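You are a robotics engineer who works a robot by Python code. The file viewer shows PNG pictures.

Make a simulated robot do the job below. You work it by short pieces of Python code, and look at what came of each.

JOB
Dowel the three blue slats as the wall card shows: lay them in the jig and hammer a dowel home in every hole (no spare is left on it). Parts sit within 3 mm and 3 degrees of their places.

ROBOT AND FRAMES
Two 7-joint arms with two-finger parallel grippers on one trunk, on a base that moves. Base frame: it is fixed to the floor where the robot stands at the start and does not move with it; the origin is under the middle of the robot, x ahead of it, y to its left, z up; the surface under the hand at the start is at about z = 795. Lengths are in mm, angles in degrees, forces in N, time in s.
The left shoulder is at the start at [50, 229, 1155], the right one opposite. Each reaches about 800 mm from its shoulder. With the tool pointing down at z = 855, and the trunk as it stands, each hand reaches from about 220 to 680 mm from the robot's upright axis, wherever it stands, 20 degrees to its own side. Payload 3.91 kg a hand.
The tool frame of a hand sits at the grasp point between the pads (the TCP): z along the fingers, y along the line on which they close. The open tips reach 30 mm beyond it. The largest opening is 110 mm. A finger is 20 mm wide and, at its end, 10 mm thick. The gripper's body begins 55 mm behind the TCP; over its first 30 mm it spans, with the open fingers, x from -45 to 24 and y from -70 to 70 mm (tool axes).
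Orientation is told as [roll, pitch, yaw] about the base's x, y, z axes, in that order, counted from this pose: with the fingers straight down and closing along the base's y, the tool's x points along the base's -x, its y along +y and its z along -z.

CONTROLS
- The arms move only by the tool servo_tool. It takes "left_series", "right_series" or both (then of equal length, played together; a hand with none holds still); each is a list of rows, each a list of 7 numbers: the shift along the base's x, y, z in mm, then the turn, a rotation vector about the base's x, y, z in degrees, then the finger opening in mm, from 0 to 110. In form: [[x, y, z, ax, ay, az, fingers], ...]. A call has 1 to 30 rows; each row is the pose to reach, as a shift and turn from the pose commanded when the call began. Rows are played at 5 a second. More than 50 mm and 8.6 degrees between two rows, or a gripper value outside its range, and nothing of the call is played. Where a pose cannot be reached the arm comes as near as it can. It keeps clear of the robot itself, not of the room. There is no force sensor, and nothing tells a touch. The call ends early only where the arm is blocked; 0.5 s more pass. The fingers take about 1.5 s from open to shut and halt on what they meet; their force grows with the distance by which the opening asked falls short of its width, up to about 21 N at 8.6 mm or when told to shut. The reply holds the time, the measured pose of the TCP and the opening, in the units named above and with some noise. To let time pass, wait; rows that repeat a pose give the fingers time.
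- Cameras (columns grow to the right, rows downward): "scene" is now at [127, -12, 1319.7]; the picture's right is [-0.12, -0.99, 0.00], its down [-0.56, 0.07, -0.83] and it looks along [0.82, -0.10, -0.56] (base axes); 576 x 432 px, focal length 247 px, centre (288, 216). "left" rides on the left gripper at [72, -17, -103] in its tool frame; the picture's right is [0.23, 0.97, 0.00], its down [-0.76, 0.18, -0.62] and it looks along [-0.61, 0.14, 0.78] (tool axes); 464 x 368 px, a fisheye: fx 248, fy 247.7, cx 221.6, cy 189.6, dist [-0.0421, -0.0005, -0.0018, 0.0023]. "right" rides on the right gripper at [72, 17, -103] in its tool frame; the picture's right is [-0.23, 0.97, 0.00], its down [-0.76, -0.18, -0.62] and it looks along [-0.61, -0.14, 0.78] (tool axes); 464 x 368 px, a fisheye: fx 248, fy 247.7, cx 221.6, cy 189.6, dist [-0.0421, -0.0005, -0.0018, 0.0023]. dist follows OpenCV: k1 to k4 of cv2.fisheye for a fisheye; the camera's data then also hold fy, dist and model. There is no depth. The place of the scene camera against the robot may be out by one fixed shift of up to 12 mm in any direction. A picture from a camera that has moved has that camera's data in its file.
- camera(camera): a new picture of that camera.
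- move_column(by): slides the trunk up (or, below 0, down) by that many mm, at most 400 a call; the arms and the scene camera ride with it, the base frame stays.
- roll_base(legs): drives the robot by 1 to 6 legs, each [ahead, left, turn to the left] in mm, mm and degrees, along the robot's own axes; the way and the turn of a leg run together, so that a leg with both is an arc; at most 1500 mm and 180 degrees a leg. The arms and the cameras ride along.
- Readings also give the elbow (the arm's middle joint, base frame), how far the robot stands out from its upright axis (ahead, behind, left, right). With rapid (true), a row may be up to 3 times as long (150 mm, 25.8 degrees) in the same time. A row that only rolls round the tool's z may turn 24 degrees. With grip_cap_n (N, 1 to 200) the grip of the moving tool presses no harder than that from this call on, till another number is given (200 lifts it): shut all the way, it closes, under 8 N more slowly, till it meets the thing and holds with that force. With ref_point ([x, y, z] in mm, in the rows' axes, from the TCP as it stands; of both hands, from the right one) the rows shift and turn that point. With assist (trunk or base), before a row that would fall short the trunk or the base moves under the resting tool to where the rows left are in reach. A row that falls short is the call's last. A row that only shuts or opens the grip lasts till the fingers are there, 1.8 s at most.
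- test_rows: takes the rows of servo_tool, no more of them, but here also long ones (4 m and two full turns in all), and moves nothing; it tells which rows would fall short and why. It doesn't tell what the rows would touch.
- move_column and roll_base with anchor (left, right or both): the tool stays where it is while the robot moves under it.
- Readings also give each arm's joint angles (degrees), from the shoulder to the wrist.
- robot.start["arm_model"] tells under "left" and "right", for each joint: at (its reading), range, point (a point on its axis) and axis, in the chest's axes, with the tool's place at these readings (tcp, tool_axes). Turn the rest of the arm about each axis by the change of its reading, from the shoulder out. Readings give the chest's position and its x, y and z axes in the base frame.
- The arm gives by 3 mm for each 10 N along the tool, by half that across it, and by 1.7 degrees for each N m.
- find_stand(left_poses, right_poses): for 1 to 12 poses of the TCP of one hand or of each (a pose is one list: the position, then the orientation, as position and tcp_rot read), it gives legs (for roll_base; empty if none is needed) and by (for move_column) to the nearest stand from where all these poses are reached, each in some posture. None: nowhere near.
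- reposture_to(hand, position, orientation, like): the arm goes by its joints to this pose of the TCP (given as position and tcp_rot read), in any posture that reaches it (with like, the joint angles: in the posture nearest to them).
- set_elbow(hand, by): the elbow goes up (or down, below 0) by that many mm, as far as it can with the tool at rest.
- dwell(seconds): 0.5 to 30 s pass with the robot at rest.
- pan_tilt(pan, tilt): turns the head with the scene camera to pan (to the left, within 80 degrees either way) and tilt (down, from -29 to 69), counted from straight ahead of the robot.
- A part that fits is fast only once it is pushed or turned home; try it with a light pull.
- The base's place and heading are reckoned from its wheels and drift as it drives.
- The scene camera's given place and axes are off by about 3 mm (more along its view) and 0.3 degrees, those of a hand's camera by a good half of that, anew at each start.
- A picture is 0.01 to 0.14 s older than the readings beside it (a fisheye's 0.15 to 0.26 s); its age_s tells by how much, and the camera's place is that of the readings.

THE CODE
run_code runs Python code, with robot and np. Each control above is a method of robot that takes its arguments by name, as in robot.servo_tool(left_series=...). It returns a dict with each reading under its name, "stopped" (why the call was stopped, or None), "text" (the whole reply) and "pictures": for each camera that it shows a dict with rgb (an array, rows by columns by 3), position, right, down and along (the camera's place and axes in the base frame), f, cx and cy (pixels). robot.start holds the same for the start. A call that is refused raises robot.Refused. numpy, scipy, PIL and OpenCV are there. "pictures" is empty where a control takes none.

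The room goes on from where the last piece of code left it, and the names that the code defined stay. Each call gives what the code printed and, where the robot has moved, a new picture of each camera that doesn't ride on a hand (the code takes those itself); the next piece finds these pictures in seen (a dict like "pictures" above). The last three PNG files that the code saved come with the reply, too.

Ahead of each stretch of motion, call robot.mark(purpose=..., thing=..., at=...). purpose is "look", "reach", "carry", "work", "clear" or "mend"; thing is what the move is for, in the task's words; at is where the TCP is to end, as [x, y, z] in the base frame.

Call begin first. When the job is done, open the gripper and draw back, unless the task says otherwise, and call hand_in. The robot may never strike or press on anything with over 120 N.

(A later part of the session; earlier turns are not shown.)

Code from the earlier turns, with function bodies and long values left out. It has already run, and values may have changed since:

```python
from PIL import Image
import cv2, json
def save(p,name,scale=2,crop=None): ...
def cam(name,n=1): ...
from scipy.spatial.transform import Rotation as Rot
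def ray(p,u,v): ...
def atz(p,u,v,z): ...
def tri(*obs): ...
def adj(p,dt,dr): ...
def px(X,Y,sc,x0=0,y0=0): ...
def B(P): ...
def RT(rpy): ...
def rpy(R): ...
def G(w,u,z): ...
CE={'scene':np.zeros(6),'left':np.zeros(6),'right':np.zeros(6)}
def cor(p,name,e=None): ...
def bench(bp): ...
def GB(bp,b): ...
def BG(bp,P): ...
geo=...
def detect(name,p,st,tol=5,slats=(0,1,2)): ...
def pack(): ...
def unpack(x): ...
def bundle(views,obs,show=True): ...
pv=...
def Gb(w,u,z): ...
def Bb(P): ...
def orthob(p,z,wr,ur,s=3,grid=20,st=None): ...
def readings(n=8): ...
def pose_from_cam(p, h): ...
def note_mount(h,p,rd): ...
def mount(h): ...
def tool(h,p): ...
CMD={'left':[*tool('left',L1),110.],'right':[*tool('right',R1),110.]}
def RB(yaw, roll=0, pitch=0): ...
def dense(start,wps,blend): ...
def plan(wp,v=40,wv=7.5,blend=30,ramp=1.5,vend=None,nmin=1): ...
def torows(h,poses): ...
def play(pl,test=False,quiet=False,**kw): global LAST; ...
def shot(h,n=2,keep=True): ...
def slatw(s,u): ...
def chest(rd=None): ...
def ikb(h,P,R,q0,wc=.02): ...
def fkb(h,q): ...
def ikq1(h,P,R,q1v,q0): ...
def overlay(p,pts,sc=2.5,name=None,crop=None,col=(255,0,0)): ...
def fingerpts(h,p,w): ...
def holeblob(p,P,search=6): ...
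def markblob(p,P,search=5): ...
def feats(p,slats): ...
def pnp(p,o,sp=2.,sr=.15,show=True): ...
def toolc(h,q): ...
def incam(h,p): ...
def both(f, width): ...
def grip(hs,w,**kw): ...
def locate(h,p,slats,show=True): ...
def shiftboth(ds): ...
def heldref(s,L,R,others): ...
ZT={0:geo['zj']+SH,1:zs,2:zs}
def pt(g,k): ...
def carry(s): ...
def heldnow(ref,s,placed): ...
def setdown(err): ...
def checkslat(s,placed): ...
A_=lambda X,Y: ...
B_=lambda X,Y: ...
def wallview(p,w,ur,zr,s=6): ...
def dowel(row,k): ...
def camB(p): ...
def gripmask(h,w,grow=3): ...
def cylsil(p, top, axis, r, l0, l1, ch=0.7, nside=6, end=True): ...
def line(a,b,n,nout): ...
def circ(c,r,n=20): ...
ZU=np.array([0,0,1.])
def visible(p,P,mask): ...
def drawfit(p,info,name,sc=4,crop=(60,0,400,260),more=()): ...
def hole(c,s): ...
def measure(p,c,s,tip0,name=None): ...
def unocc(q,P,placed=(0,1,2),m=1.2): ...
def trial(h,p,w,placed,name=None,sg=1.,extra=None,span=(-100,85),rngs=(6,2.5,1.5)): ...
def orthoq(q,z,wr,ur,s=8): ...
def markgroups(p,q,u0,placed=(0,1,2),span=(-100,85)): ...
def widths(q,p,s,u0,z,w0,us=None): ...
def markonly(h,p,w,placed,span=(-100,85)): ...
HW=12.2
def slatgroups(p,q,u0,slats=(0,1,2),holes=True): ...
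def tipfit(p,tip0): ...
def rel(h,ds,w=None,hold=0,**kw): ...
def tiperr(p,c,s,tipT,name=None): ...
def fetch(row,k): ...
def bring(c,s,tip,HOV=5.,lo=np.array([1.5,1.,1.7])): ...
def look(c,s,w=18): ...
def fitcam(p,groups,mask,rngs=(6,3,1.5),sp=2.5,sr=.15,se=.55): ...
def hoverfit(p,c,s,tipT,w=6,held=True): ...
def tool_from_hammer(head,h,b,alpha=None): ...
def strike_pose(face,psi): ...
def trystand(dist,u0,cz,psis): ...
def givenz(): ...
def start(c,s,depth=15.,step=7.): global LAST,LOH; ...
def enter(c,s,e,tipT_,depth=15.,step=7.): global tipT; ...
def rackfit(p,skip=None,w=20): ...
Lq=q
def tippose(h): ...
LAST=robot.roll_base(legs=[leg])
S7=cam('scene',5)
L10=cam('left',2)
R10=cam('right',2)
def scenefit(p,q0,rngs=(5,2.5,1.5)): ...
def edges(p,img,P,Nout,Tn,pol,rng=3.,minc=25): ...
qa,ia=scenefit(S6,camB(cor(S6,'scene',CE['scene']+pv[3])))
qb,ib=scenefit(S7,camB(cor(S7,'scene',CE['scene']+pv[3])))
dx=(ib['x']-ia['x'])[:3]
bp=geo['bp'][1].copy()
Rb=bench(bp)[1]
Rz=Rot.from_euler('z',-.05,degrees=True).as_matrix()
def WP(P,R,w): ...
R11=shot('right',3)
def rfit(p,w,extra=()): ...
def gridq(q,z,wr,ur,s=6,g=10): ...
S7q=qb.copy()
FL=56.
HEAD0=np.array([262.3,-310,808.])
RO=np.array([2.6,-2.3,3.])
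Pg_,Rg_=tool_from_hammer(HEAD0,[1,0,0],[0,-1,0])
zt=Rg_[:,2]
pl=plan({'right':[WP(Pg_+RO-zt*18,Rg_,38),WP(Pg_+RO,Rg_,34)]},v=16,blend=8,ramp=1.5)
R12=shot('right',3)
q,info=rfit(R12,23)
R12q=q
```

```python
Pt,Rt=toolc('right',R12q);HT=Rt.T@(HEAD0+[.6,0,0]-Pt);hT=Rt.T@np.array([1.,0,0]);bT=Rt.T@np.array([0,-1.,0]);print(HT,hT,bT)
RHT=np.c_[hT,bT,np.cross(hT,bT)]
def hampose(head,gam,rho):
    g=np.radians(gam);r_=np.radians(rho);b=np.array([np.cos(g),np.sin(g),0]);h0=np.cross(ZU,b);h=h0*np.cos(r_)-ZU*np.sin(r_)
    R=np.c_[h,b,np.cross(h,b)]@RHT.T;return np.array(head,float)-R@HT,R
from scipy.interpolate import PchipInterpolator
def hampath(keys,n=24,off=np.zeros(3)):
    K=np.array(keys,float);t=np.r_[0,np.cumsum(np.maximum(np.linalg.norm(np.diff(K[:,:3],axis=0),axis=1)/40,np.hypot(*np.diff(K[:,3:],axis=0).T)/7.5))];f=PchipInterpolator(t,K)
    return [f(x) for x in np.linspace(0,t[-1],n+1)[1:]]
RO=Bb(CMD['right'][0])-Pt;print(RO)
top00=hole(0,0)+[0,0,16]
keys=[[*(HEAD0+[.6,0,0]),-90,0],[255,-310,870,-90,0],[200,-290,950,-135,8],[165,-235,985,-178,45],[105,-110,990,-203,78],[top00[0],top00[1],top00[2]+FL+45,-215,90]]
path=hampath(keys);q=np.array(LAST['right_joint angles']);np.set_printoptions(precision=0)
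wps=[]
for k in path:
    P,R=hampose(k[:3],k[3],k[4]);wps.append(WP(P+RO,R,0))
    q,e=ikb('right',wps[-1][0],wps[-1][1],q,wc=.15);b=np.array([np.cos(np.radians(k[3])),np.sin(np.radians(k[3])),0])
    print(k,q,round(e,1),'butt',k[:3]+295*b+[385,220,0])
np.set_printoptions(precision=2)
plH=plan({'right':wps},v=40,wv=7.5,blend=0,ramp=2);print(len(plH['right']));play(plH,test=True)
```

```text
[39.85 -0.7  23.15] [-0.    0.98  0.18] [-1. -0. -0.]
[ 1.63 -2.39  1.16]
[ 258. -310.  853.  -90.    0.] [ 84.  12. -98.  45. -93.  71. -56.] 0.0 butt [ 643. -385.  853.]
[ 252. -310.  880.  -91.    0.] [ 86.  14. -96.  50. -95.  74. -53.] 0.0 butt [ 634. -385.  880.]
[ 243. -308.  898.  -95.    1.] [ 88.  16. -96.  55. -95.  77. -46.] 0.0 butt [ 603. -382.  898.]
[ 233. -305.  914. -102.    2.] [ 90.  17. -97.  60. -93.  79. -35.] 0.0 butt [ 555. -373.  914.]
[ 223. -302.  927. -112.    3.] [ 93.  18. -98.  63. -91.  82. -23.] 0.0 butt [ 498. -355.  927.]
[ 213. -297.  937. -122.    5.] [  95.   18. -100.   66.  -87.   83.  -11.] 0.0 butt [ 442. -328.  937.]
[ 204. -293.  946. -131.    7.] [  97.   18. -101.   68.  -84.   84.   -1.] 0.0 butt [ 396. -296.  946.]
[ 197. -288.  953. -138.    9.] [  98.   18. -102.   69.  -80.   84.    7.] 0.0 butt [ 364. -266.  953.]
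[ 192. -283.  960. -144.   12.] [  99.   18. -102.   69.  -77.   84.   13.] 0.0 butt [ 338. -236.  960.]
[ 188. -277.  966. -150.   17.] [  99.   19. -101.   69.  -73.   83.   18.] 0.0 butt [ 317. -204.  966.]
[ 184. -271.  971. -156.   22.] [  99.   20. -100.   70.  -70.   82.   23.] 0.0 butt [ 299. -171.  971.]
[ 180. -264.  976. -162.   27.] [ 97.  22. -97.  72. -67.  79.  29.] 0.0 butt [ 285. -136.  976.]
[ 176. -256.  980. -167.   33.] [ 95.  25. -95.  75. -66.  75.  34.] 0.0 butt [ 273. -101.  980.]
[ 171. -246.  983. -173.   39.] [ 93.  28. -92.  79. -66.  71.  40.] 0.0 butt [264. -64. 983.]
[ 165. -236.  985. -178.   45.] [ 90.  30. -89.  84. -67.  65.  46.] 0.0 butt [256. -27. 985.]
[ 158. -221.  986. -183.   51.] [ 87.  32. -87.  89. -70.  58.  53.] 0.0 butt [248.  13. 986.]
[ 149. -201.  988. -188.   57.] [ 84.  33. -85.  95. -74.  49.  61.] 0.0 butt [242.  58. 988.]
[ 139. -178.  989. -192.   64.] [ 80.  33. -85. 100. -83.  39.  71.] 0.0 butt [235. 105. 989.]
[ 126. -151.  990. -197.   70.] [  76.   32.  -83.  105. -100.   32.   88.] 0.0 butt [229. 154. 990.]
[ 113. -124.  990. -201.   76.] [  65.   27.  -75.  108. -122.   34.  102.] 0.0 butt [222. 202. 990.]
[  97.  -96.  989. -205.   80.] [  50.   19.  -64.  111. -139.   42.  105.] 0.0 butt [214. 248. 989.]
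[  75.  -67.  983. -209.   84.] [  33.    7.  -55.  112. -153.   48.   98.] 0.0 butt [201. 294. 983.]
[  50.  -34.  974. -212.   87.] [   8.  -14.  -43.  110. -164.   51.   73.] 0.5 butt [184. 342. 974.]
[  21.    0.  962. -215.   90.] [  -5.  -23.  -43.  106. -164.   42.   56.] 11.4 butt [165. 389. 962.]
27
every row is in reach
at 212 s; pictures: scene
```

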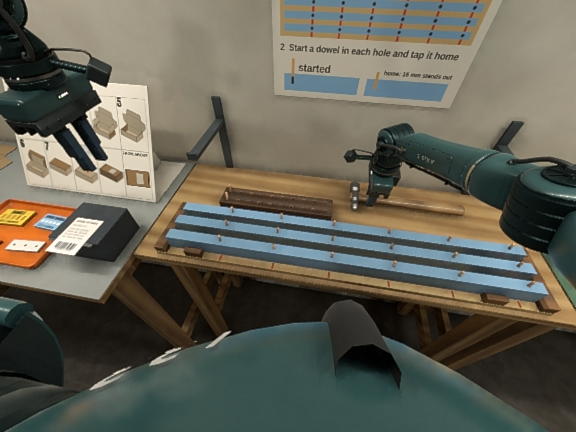

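```python
save(Lq,'a.png',8,(330,130,464,330))
o=np.array([-303.9,-469.6,0])
for X,Y in [(985,715),(1020,680),(1060,650),(1110,620),(1158,590),(985,640),(1000,575),(1040,535),(1090,560)]:
    d=ray(Lq,*px(X,Y,2.5));c_=Lq['position']-o
    print((X,Y),[ (c_+d*(y-c_[1])/d[1]).round() for y in(-60,0,60)])
```

```text
(985, 715) [array([168., -60., 901.]), array([ 82.,   0., 862.]), array([ -4.,  60., 823.])]
(1020, 680) [array([120., -60., 878.]), array([ 18.,   0., 831.]), array([-84.,  60., 785.])]
(1060, 650) [array([ 51., -60., 852.]), array([-74.,   0., 797.]), array([-200.,   60.,  742.])]
(1110, 620) [array([-72., -60., 816.]), array([-238.,    0.,  749.]), array([-404.,   60.,  682.])]
(1158, 590) [array([-280.,  -60.,  757.]), array([-515.,    0.,  670.]), array([-750.,   60.,  584.])]
(985, 640) [array([139., -60., 849.]), array([ 43.,  -0., 792.]), array([-52.,  60., 736.])]
(1000, 575) [array([ 82., -60., 787.]), array([-32.,  -0., 710.]), array([-147.,   60.,  633.])]
(1040, 535) [array([-28., -60., 721.]), array([-179.,   -0.,  623.]), array([-330.,   60.,  524.])]
(1090, 560) [array([-110.,  -60.,  738.]), array([-289.,    0.,  645.]), array([-468.,   60.,  552.])]
at 212 s; pictures: a.png
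```

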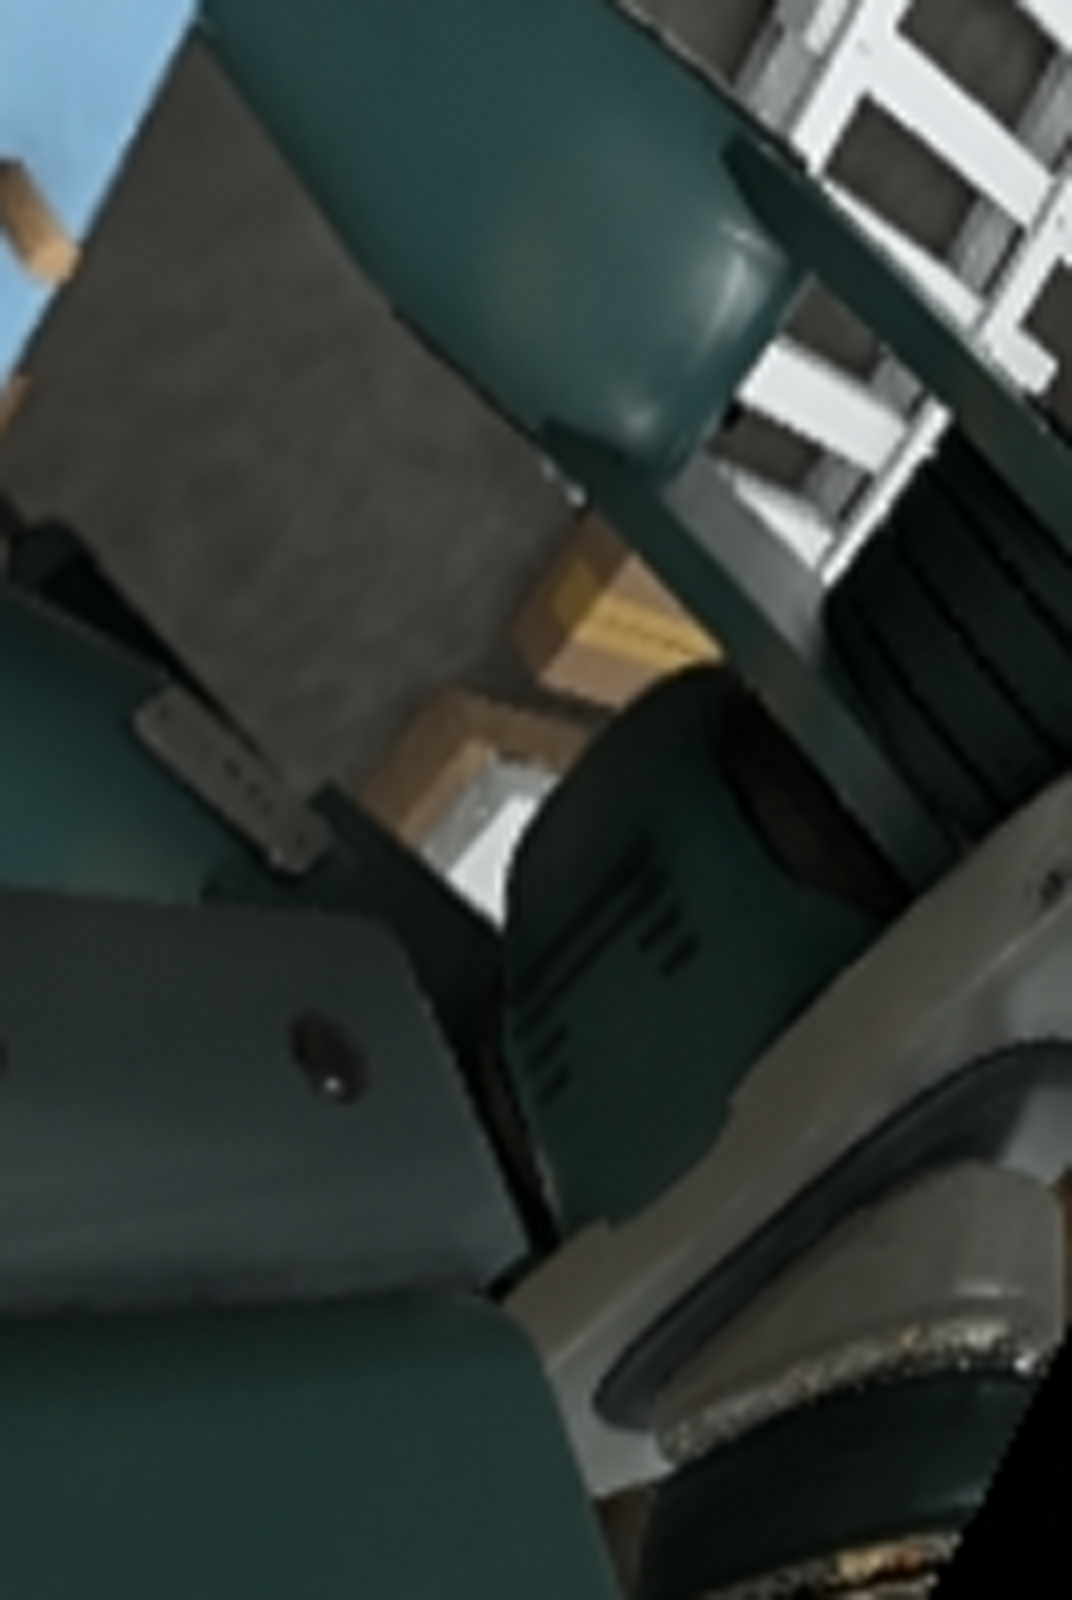

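```python
def facepose(c,s,psi,hgt,d=(0,0)): 
    P,R=hampose(hole(c,s)+[d[0],d[1],16+FL+hgt],-270+psi,90);return WP(P+RO,R,0)
def seqtest(psis,order):
    c0=order[0];keys=[[*(HEAD0+[.6,0,0]),-90,0],[255,-310,870,-90,0],[200,-290,950,-135,8],[165,-235+(hole(c0,0)[1])*.3,985,-178,45],[*(hole(c0,0)+[0,0,16+FL+45]),-270+psis[c0],90]]
    rows=[WP(*(lambda P,R:(P+RO,R))(*hampose(k[:3],k[3],k[4])),0) for k in hampath(keys,9)]
    for c in order: rows+=[facepose(c,0,psis[c],-8),facepose(c,2,psis[c],60),facepose(c,2,psis[c],-8)]
    print(psis,order[0],end=': ');play({'right':rows},test=True)
for ps in([55,50,45,45,45,45],[85,68,55,50,45,45],[75,65,55,55,55,55],[85,68,56,56,45,30]):
    seqtest(ps,range(6));seqtest(ps,range(5,-1,-1))
```

```text
[55, 50, 45, 45, 45, 45] 0: every row is in reach
[55, 50, 45, 45, 45, 45] 5: every row is in reach
[85, 68, 55, 50, 45, 45] 0: every row is in reach
[85, 68, 55, 50, 45, 45] 5: every row is in reach
[75, 65, 55, 55, 55, 55] 0: every row is in reach
[75, 65, 55, 55, 55, 55] 5: every row is in reach
[85, 68, 56, 56, 45, 30] 0: every row is in reach
[85, 68, 56, 56, 45, 30] 5: every row is in reach
at 212 s; pictures: scene
```

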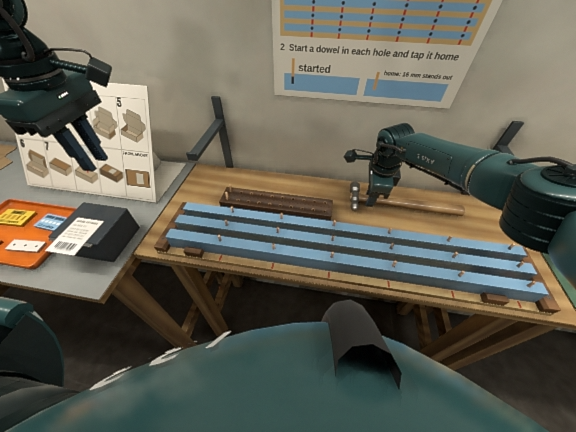

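```python
PSI=[80,66,55,50,45,45]
robot.mark(purpose='carry',thing='hammer',at=facepose(0,0,PSI[0],40)[0].tolist())
P,R=hampose([256,-310,868],-90,0);play(plan({'right':[WP(P+RO,R,0)]},v=25,ramp=1.5))
R13=shot('right',2)
Image.fromarray(np.hstack([cv2.resize(p_['rgb'][30:240,100:330],None,fx=3.5,fy=3.5,interpolation=cv2.INTER_CUBIC) for p_ in(R12,R13)])).save('a.png')
```

```text
right t 213.7 cmd [ 254.3  -352.3   891.98] read [ 251.79 -350.92  891.7 ] rot err [ 0.03 -0.17 -0.15] w 4.8 [87.1, 12.9, -101.8, 47.7, -89.6, 70.5, -54.4]
at 214 s; pictures: scene, a.png
```

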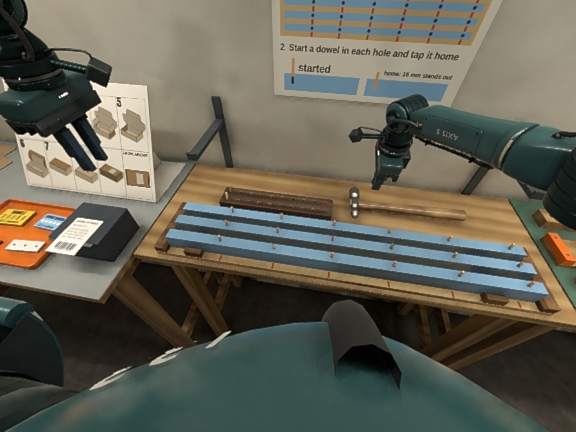

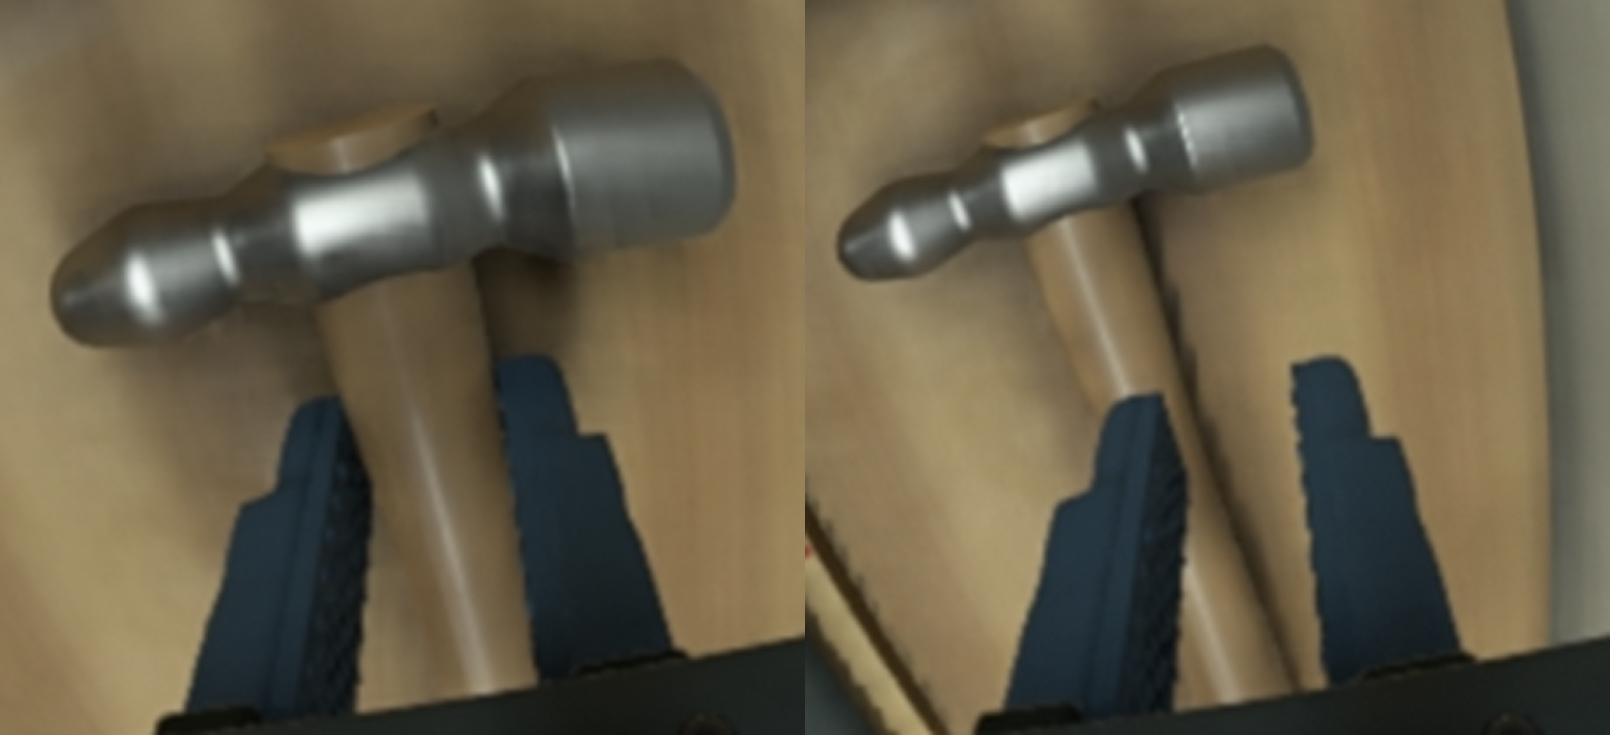

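```python
robot.mark(purpose='mend',thing='hammer',at=Gb(260,-350,828).tolist())
P0_,R0__,_=CMD['right'];play({'right':[(P0_,R0__,40.)]})
R14=shot('right',3);q,info=rfit(R14,40);R14q=q;print(toolc('right',q)[0],rpy(toolc('right',q)[1]),info['x'],info['cnt'])
Image.fromarray(gridq(q,808,(185,335),(-480,-280),7)).save('a.png')
S8=cam('scene',4);q8,i8=scenefit(S8,camB(cor(S8,'scene',CE['scene']+pv[3])));Image.fromarray(gridq(q8,808,(185,335),(-640,-280),4,20)).save('b.png')
q13,_=rfit(R13,22);Image.fromarray(gridq(q13,808,(185,335),(-480,-280),7)).save('c.png');print(toolc('right',q13)[0])
```

```text
right t 214.7 cmd [ 254.3  -352.3   891.98] read [ 253.83 -351.57  890.2 ] rot err [-0.07 -0.15 -0.15] w 40.1 [87.0, 12.8, -101.8, 47.7, -89.6, 70.4, -54.4]
[ 252.47 -351.13  890.27] [ 10.26   0.08 -89.93] [-1.38 -1.04 -0.74 -0.   -0.05  0.04] {('m', 2, 3): 11, ('m', 3, 3): 13, ('s', 0): 9, ('s', 1): 14, ('s', 2): 24}
[ 251.93 -351.43  891.66]
at 215 s; pictures: scene, a.png, b.png, c.png
```

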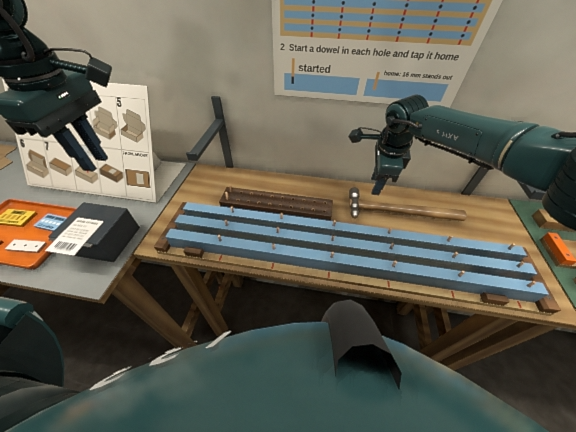

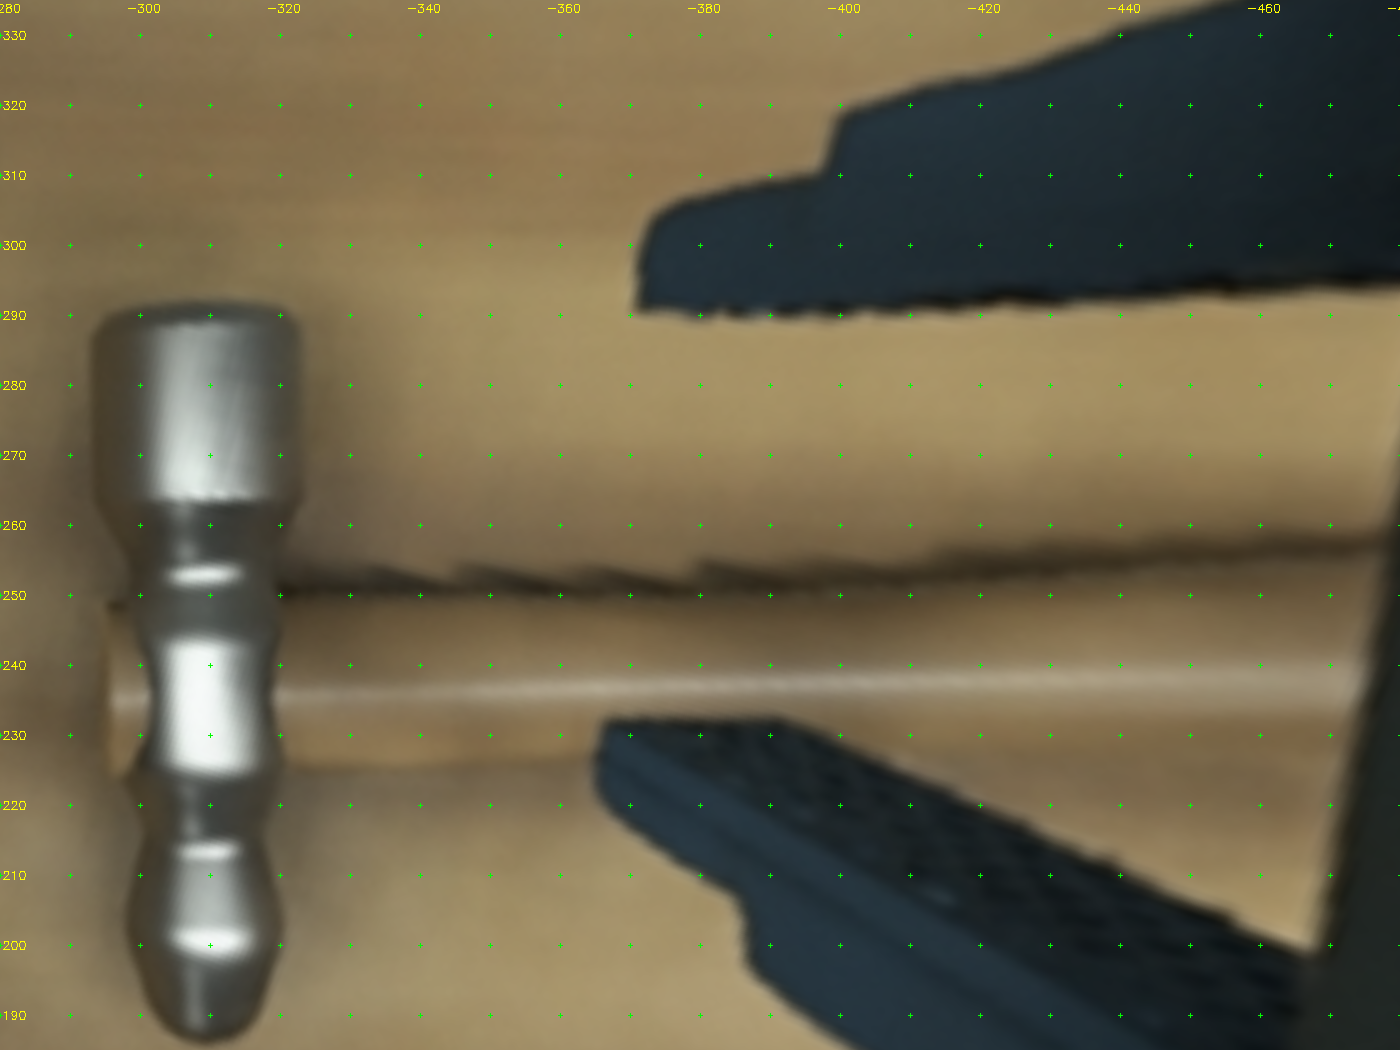

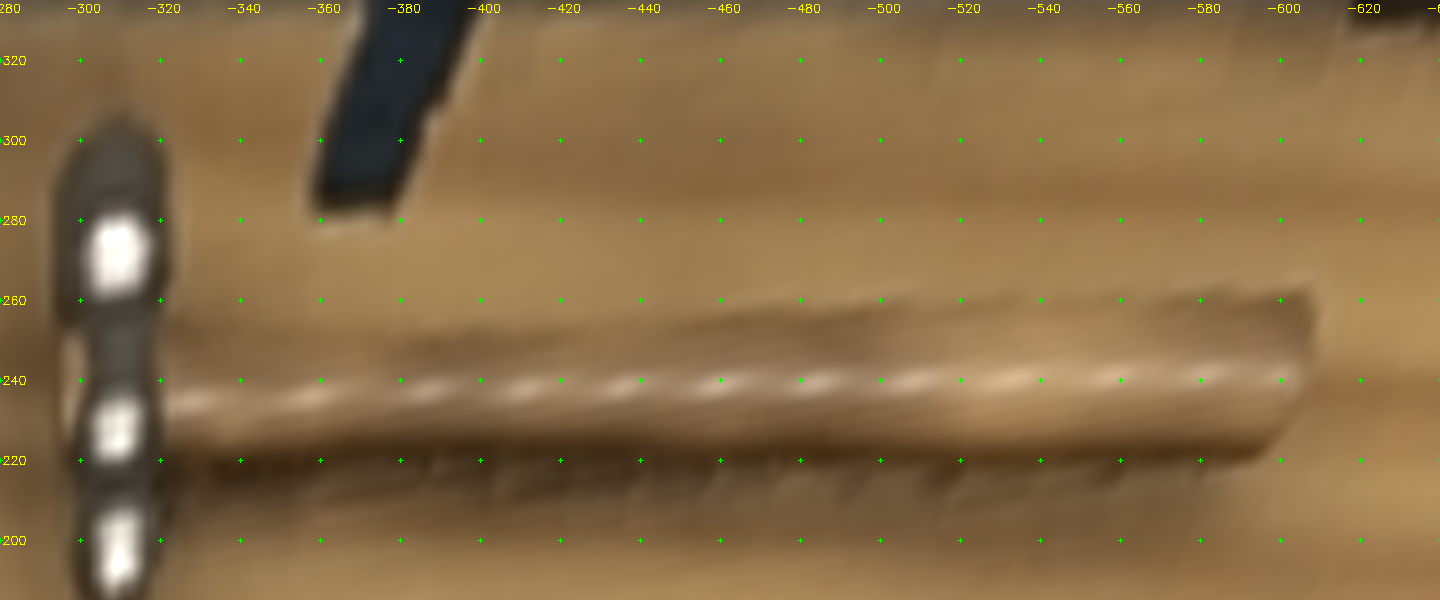

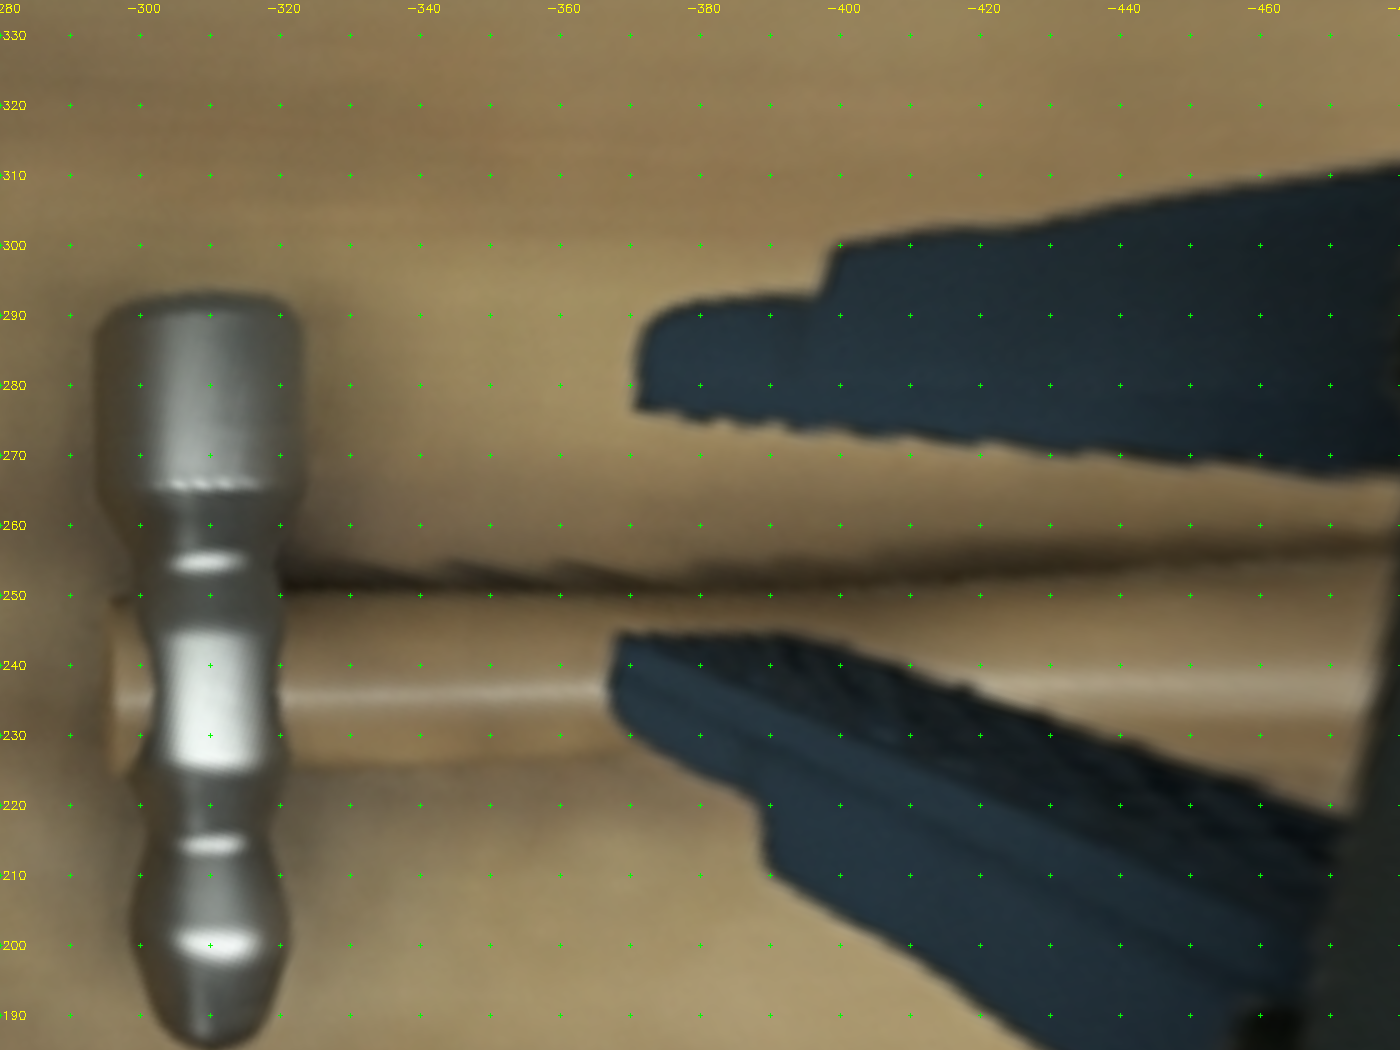

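```python
RO=np.array([1.8,-1.5,1.6]);ya=-89.0
Pg_=np.array([238.2,-342.5,824.0]);Rg_=RT([0,0,ya])
pl=plan({'right':[WP(Pg_+RO+[0,0,36],Rg_,38),WP(Pg_+RO,Rg_,35)]},v=22,wv=5,blend=12,ramp=1.5);play(pl)
grip(('right',),0)
R15=shot('right',3);q,info=rfit(R15,24);R15q=q;print(toolc('right',q)[0],rpy(toolc('right',q)[1]),info['x'],info['cnt'])
rel('right',[(0,0,4),(0,0,12)],hold=2)
R16=shot('right',2)
def hcrop(p_): return cv2.resize(p_['rgb'][40:230,100:340],None,fx=3.3,fy=3.3,interpolation=cv2.INTER_CUBIC)
Image.fromarray(np.hstack([hcrop(R15),hcrop(R16)])).save('a.png')
```

```text
right t 216.4 cmd [ 240.  -344.   825.6] read [ 239.22 -343.47  826.5 ] rot err [ 0.    0.   -0.16] w 35.1 [78.5, 0.3, -100.4, 22.2, -84.8, 75.4, -69.1]
right t 217.0 cmd [ 240.  -344.   825.6] read [ 239.   -343.41  826.5 ] rot err [ 0.02  0.1  -0.16] w 24.3 [78.5, 0.3, -100.4, 22.3, -84.7, 75.4, -69.0]
[ 238.45 -342.38  824.04] [  0.09  -0.01 -89.  ] [-0.38 -0.28  0.89  0.04 -0.02  0.06] {('m', 2, 3): 15, ('m', 3, 3): 13, ('s', 1): 8, ('s', 2): 11}
right t 217.9 cmd [ 240.  -344.   837.6] read [ 238.16 -341.53  837.1 ] rot err [ 0.02  0.1  -0.16] w 24.1 [80.1, 2.2, -100.4, 26.4, -84.8, 76.3, -66.9]
at 218 s; pictures: scene, a.png
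```

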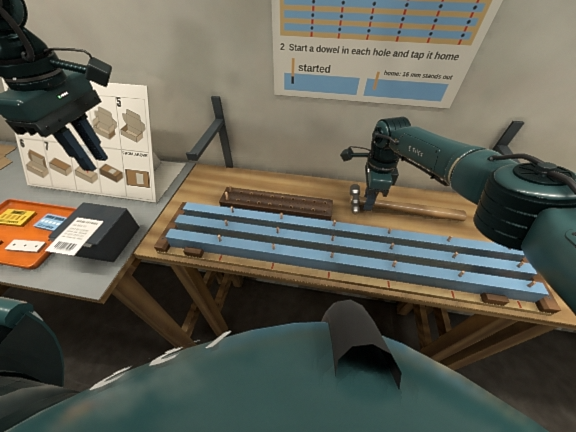

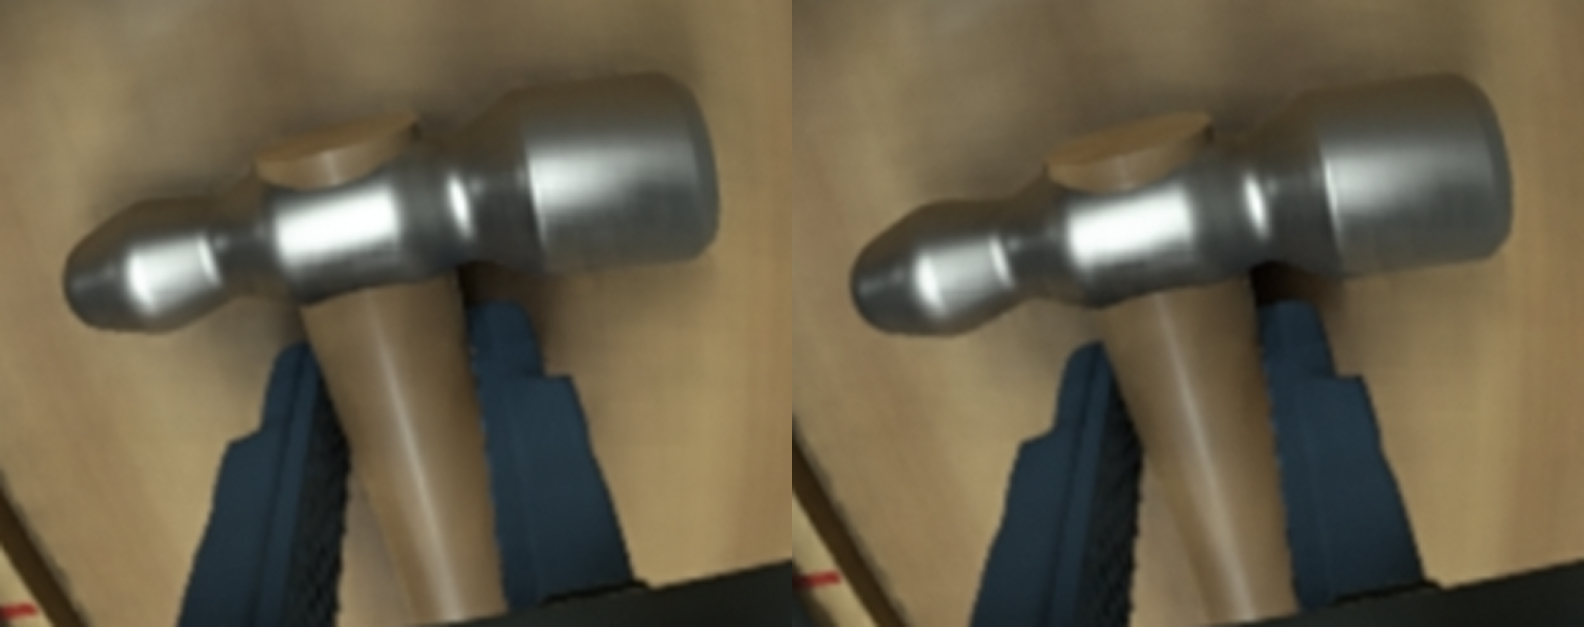

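```python
import inspect
R17=cam('right',3);S17=cam('scene',3)
Image.fromarray(np.hstack([hcrop(R15),hcrop(R17)])).save('a.png')
save(S17,'b.png',2)
save(R17,'c.png',2)
print(HT,hT,bT,RO,FL)
Pt,Rt=toolc('right',R15q);print(Pt,Rt)
print(LAST['text'])
```

```text
[39.85 -0.7  23.15] [-0.    0.98  0.18] [-1. -0. -0.] [ 1.8 -1.5  1.6] 56.0
[ 238.45 -342.38  824.04] [[-0.02  1.    0.  ]
 [ 1.    0.02 -0.  ]
 [-0.    0.   -1.  ]]
time_s: 217.9
left_position: [506.6, 211.4, 1069.1]
left_tcp_rot: [-0.1, 0.2, 80.0]
left_width: 19.8
left_joint angles: [126.3, 76.3, -112.5, 104.7, -78.6, 100.2, -61.9]
left_elbow: [263.8, 375.9, 1201.9]
right_position: [638.7, -345.9, 837.1]
right_tcp_rot: [-0.1, 0.0, -99.1]
right_width: 24.1
right_joint angles: [80.1, 2.2, -100.4, 26.4, -84.8, 76.3, -66.9]
right_elbow: [350.1, -398.6, 1095.0]
right joints allow a turn about the tool's z of: [240.0, -100.0]
trunk travel left (down, up): [-375.0, 128.0]
robot x, y, heading: [42.0, -113.7, -10.4]
stands out: [686.0, 295.0, 589.0, 295.0]
chest position: [42.2, -117.6, 1154.3]
chest axes: [[0.9835, -0.1809, -0.0005], [0.1809, 0.9835, 0.0002], [0.0004, -0.0002, 1.0]]
head pan, tilt: [10.1, 48.1]
at 218 s; pictures: a.png, b.png, c.png
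```

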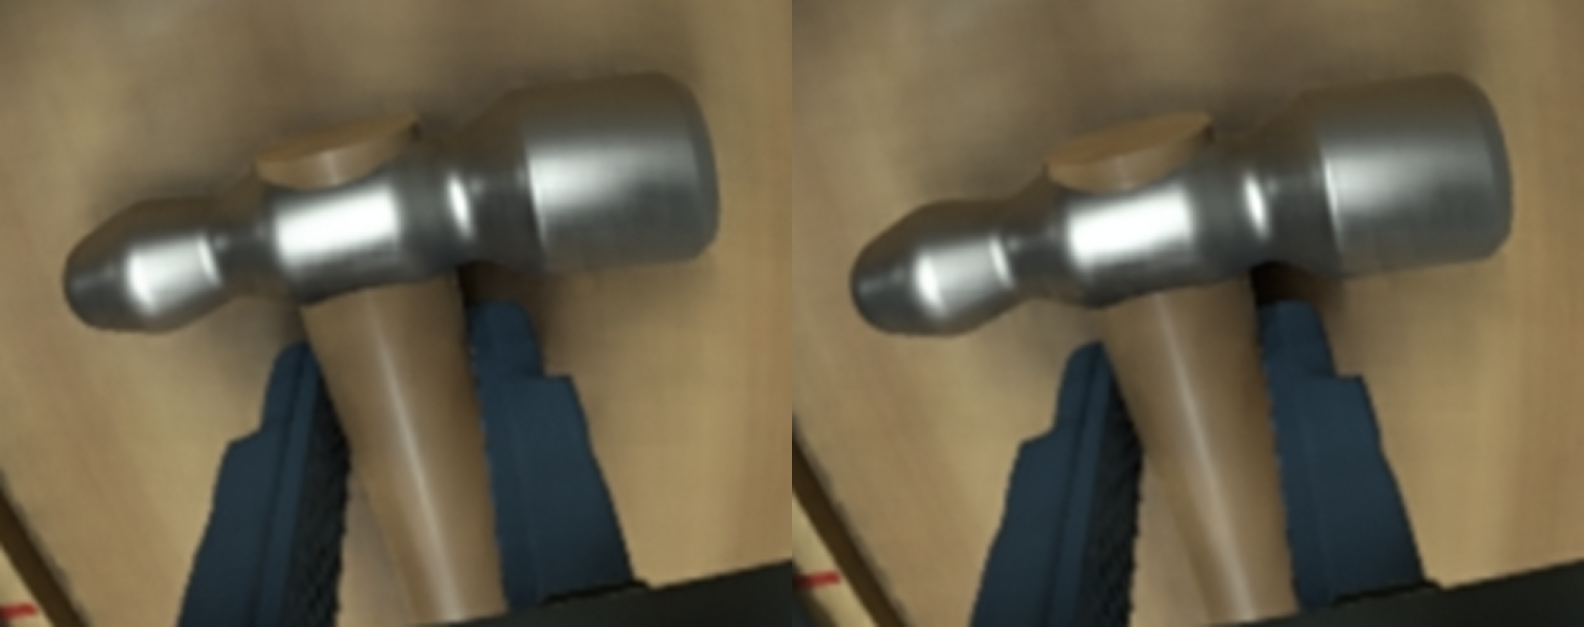

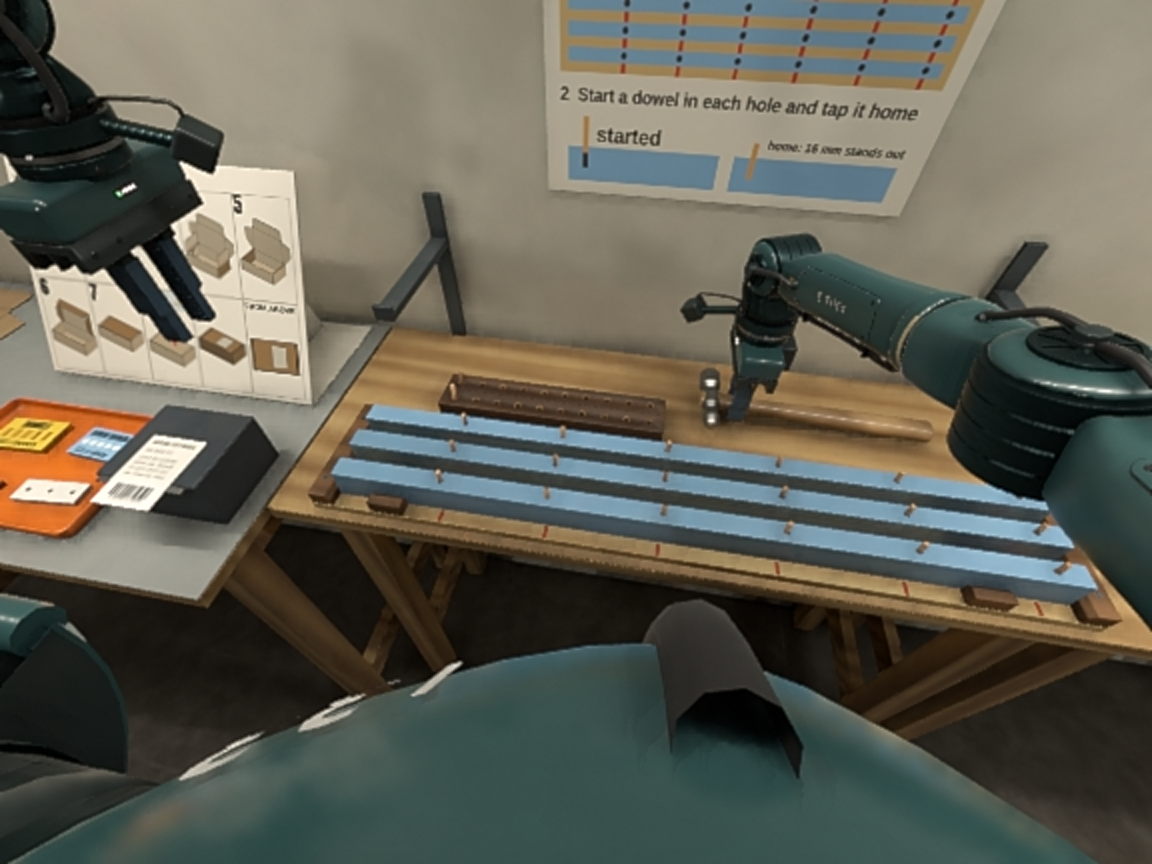

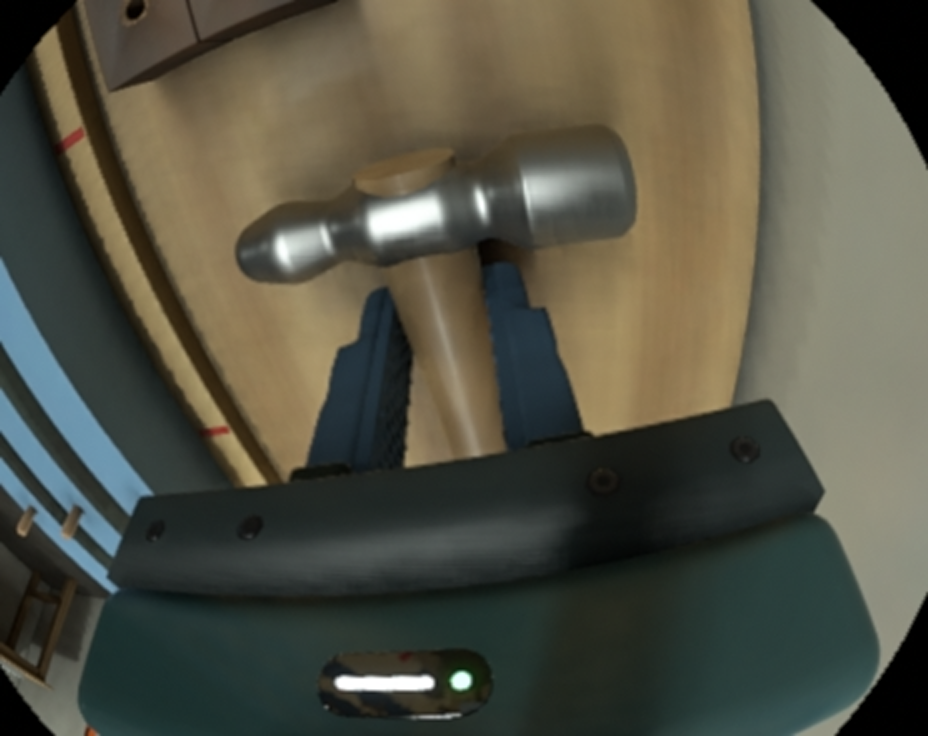

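```python
cr=(335,170,480,240)
def cc(p,s=8): return cv2.resize(p['rgb'][cr[1]:cr[3],cr[0]:cr[2]],None,fx=s,fy=s,interpolation=cv2.INTER_CUBIC)
Image.fromarray(np.vstack([cc(S8),cc(S17)])).save('a.png')
```

```text
at 218 s; pictures: a.png
```

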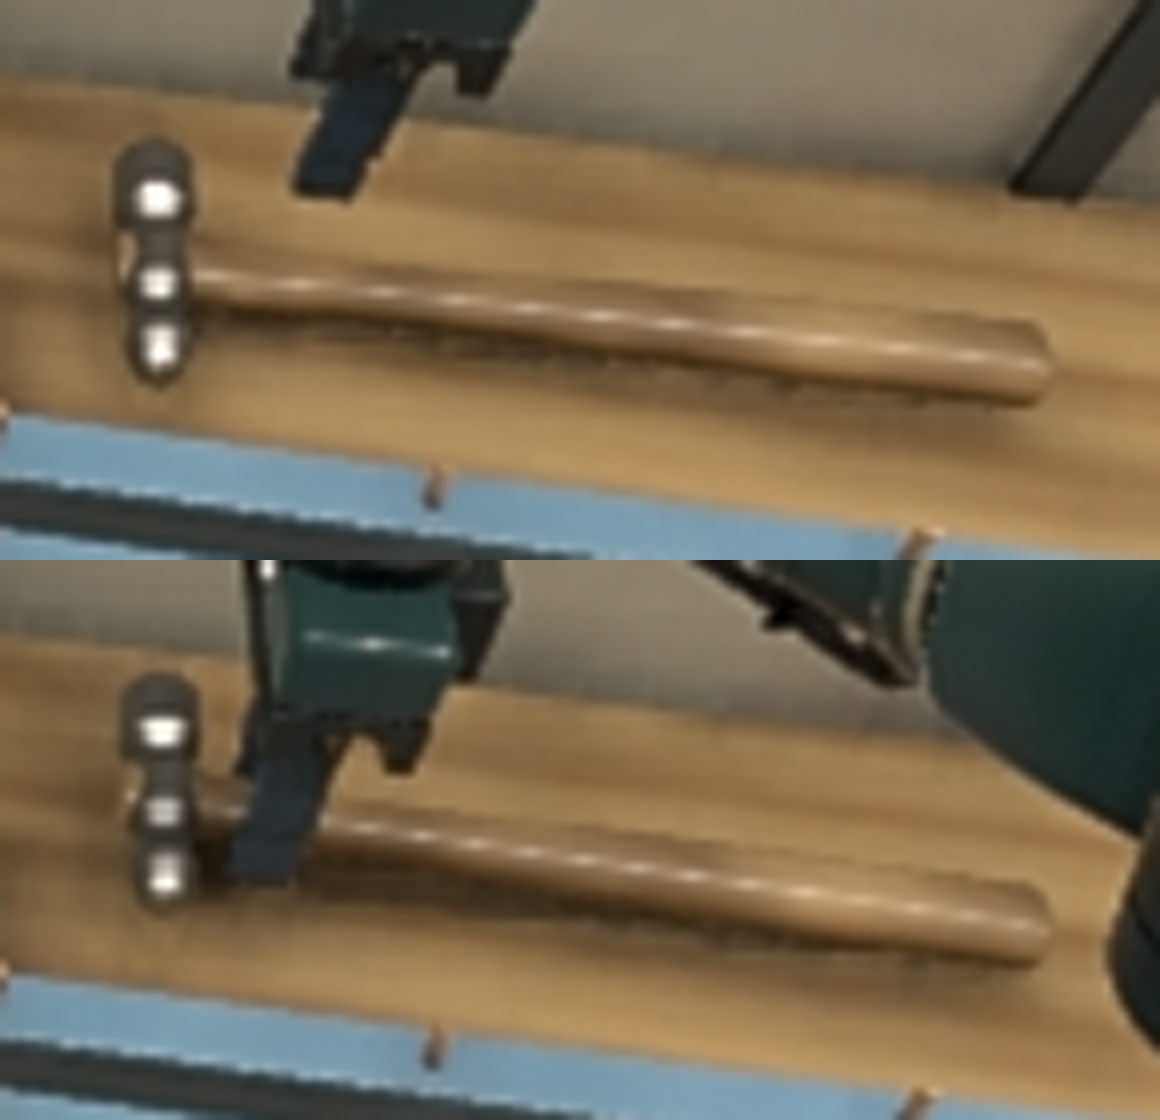

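```python
ps=[robot.camera(camera='right')['pictures']['right'] for i in range(12)]
def avgp(ps):
    p=dict(ps[-1]); p['rgb']=np.clip(np.mean([q['rgb'].astype(float) for q in ps],0)+.5,0,255).astype(np.uint8)
    for k in ['position','right','down','along']: p[k]=np.mean([q[k] for q in ps],0)
    return p
R18=avgp(ps)
print('std pos',np.std([q['position'] for q in ps],0),'std ax',np.degrees(np.std([q['along'] for q in ps],0)))
Rcmd=Rb.T@CMD['right'][1]
for nm,p in [('R14',R14),('R15',R15),('R16',R16),('R17',R17),('R18',R18)]:
    P,R=toolc('right',camB(cor(p,'right')))
    print(nm,'reading',P,np.degrees(Rot.from_matrix(R@Rcmd.T).as_rotvec()))
for nm,p in [('R15',R15),('R16',R16),('R18',R18)]:
    q=rfit(p,24)
    q=q[0] if isinstance(q,tuple) else q
    P,R=toolc('right',q);print(nm,'fit',P,np.degrees(Rot.from_matrix(R@Rcmd.T).as_rotvec()))
Image.fromarray(np.hstack([hcrop(R16),hcrop(R18)])).save('a.png')
```

```text
std pos [0. 0. 0.] std ax [0. 0. 0.]
R14 reading [ 254.7  -350.09  891.  ] [  0.18 -10.21  -0.97]
R15 reading [ 239.7  -342.16  823.21] [-0.05 -0.06 -0.06]
R16 reading [ 239.75 -341.5   837.52] [-0.06 -0.07 -0.19]
R17 reading [ 239.75 -341.5   837.52] [-0.06 -0.07 -0.19]
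R18 reading [ 239.75 -341.5   837.52] [-0.06 -0.07 -0.19]
R15 fit [ 238.45 -342.38  824.04] [-0.01 -0.09  0.  ]
R16 fit [ 238.96 -342.79  835.12] [-0.01 -0.16 -0.1 ]
R18 fit [ 238.94 -342.78  835.12] [-0.01 -0.16 -0.1 ]
at 218 s; pictures: a.png
```

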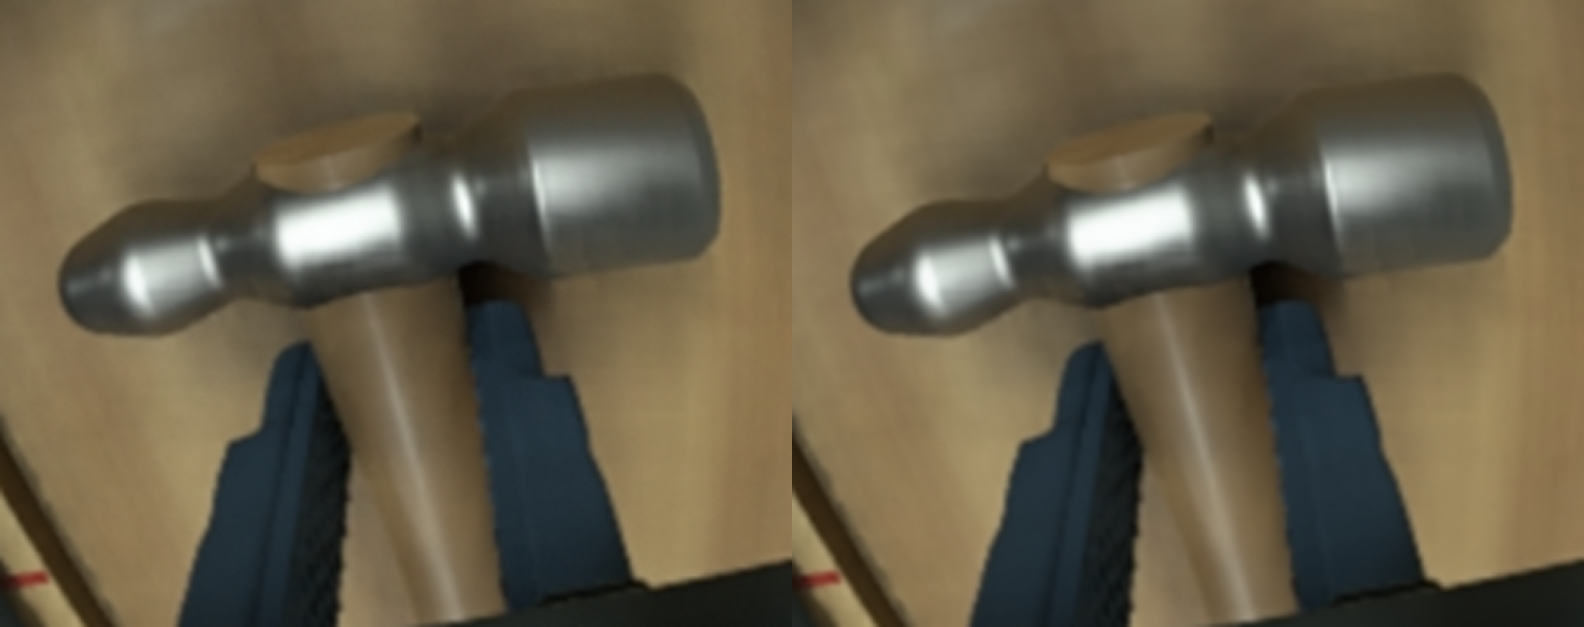

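```python
P0=Bb(CMD['right'][0]);print(P0)
robot.mark(purpose='mend',thing='hammer',at=[float(x) for x in Gb(P0[0],P0[1]-18,P0[2])])
rel('right',[(0,0,-7),(0,0,-12)],hold=0,quiet=True)
grip(('right',),33,quiet=True)
rel('right',[(-.15,-9,0),(-.3,-18,0)],quiet=True)
grip(('right',),0)
R19=cam('right',2)
rel('right',[(0,0,5),(0,0,12)],hold=1)
R20=cam('right',2);S20=cam('scene',3)
Image.fromarray(np.hstack([hcrop(R19),hcrop(R20)])).save('a.png')
Image.fromarray(np.vstack([cc(S8),cc(S20)])).save('b.png')
```

```text
[ 240.  -344.   837.6]
right t 220.5 cmd [ 239.7 -362.   825.6] read [ 238.87 -360.59  824.6 ] rot err [-0.1   0.02 -0.16] w 23.5 [78.9, 3.8, -100.4, 26.3, -85.0, 75.1, -68.6]
right t 221.5 cmd [ 239.7 -362.   837.6] read [ 240.3  -361.25  837.1 ] rot err [-0.1   0.02 -0.06] w 23.6 [80.2, 5.1, -100.4, 29.0, -85.1, 76.1, -67.2]
at 221 s; pictures: scene, a.png, b.png
```

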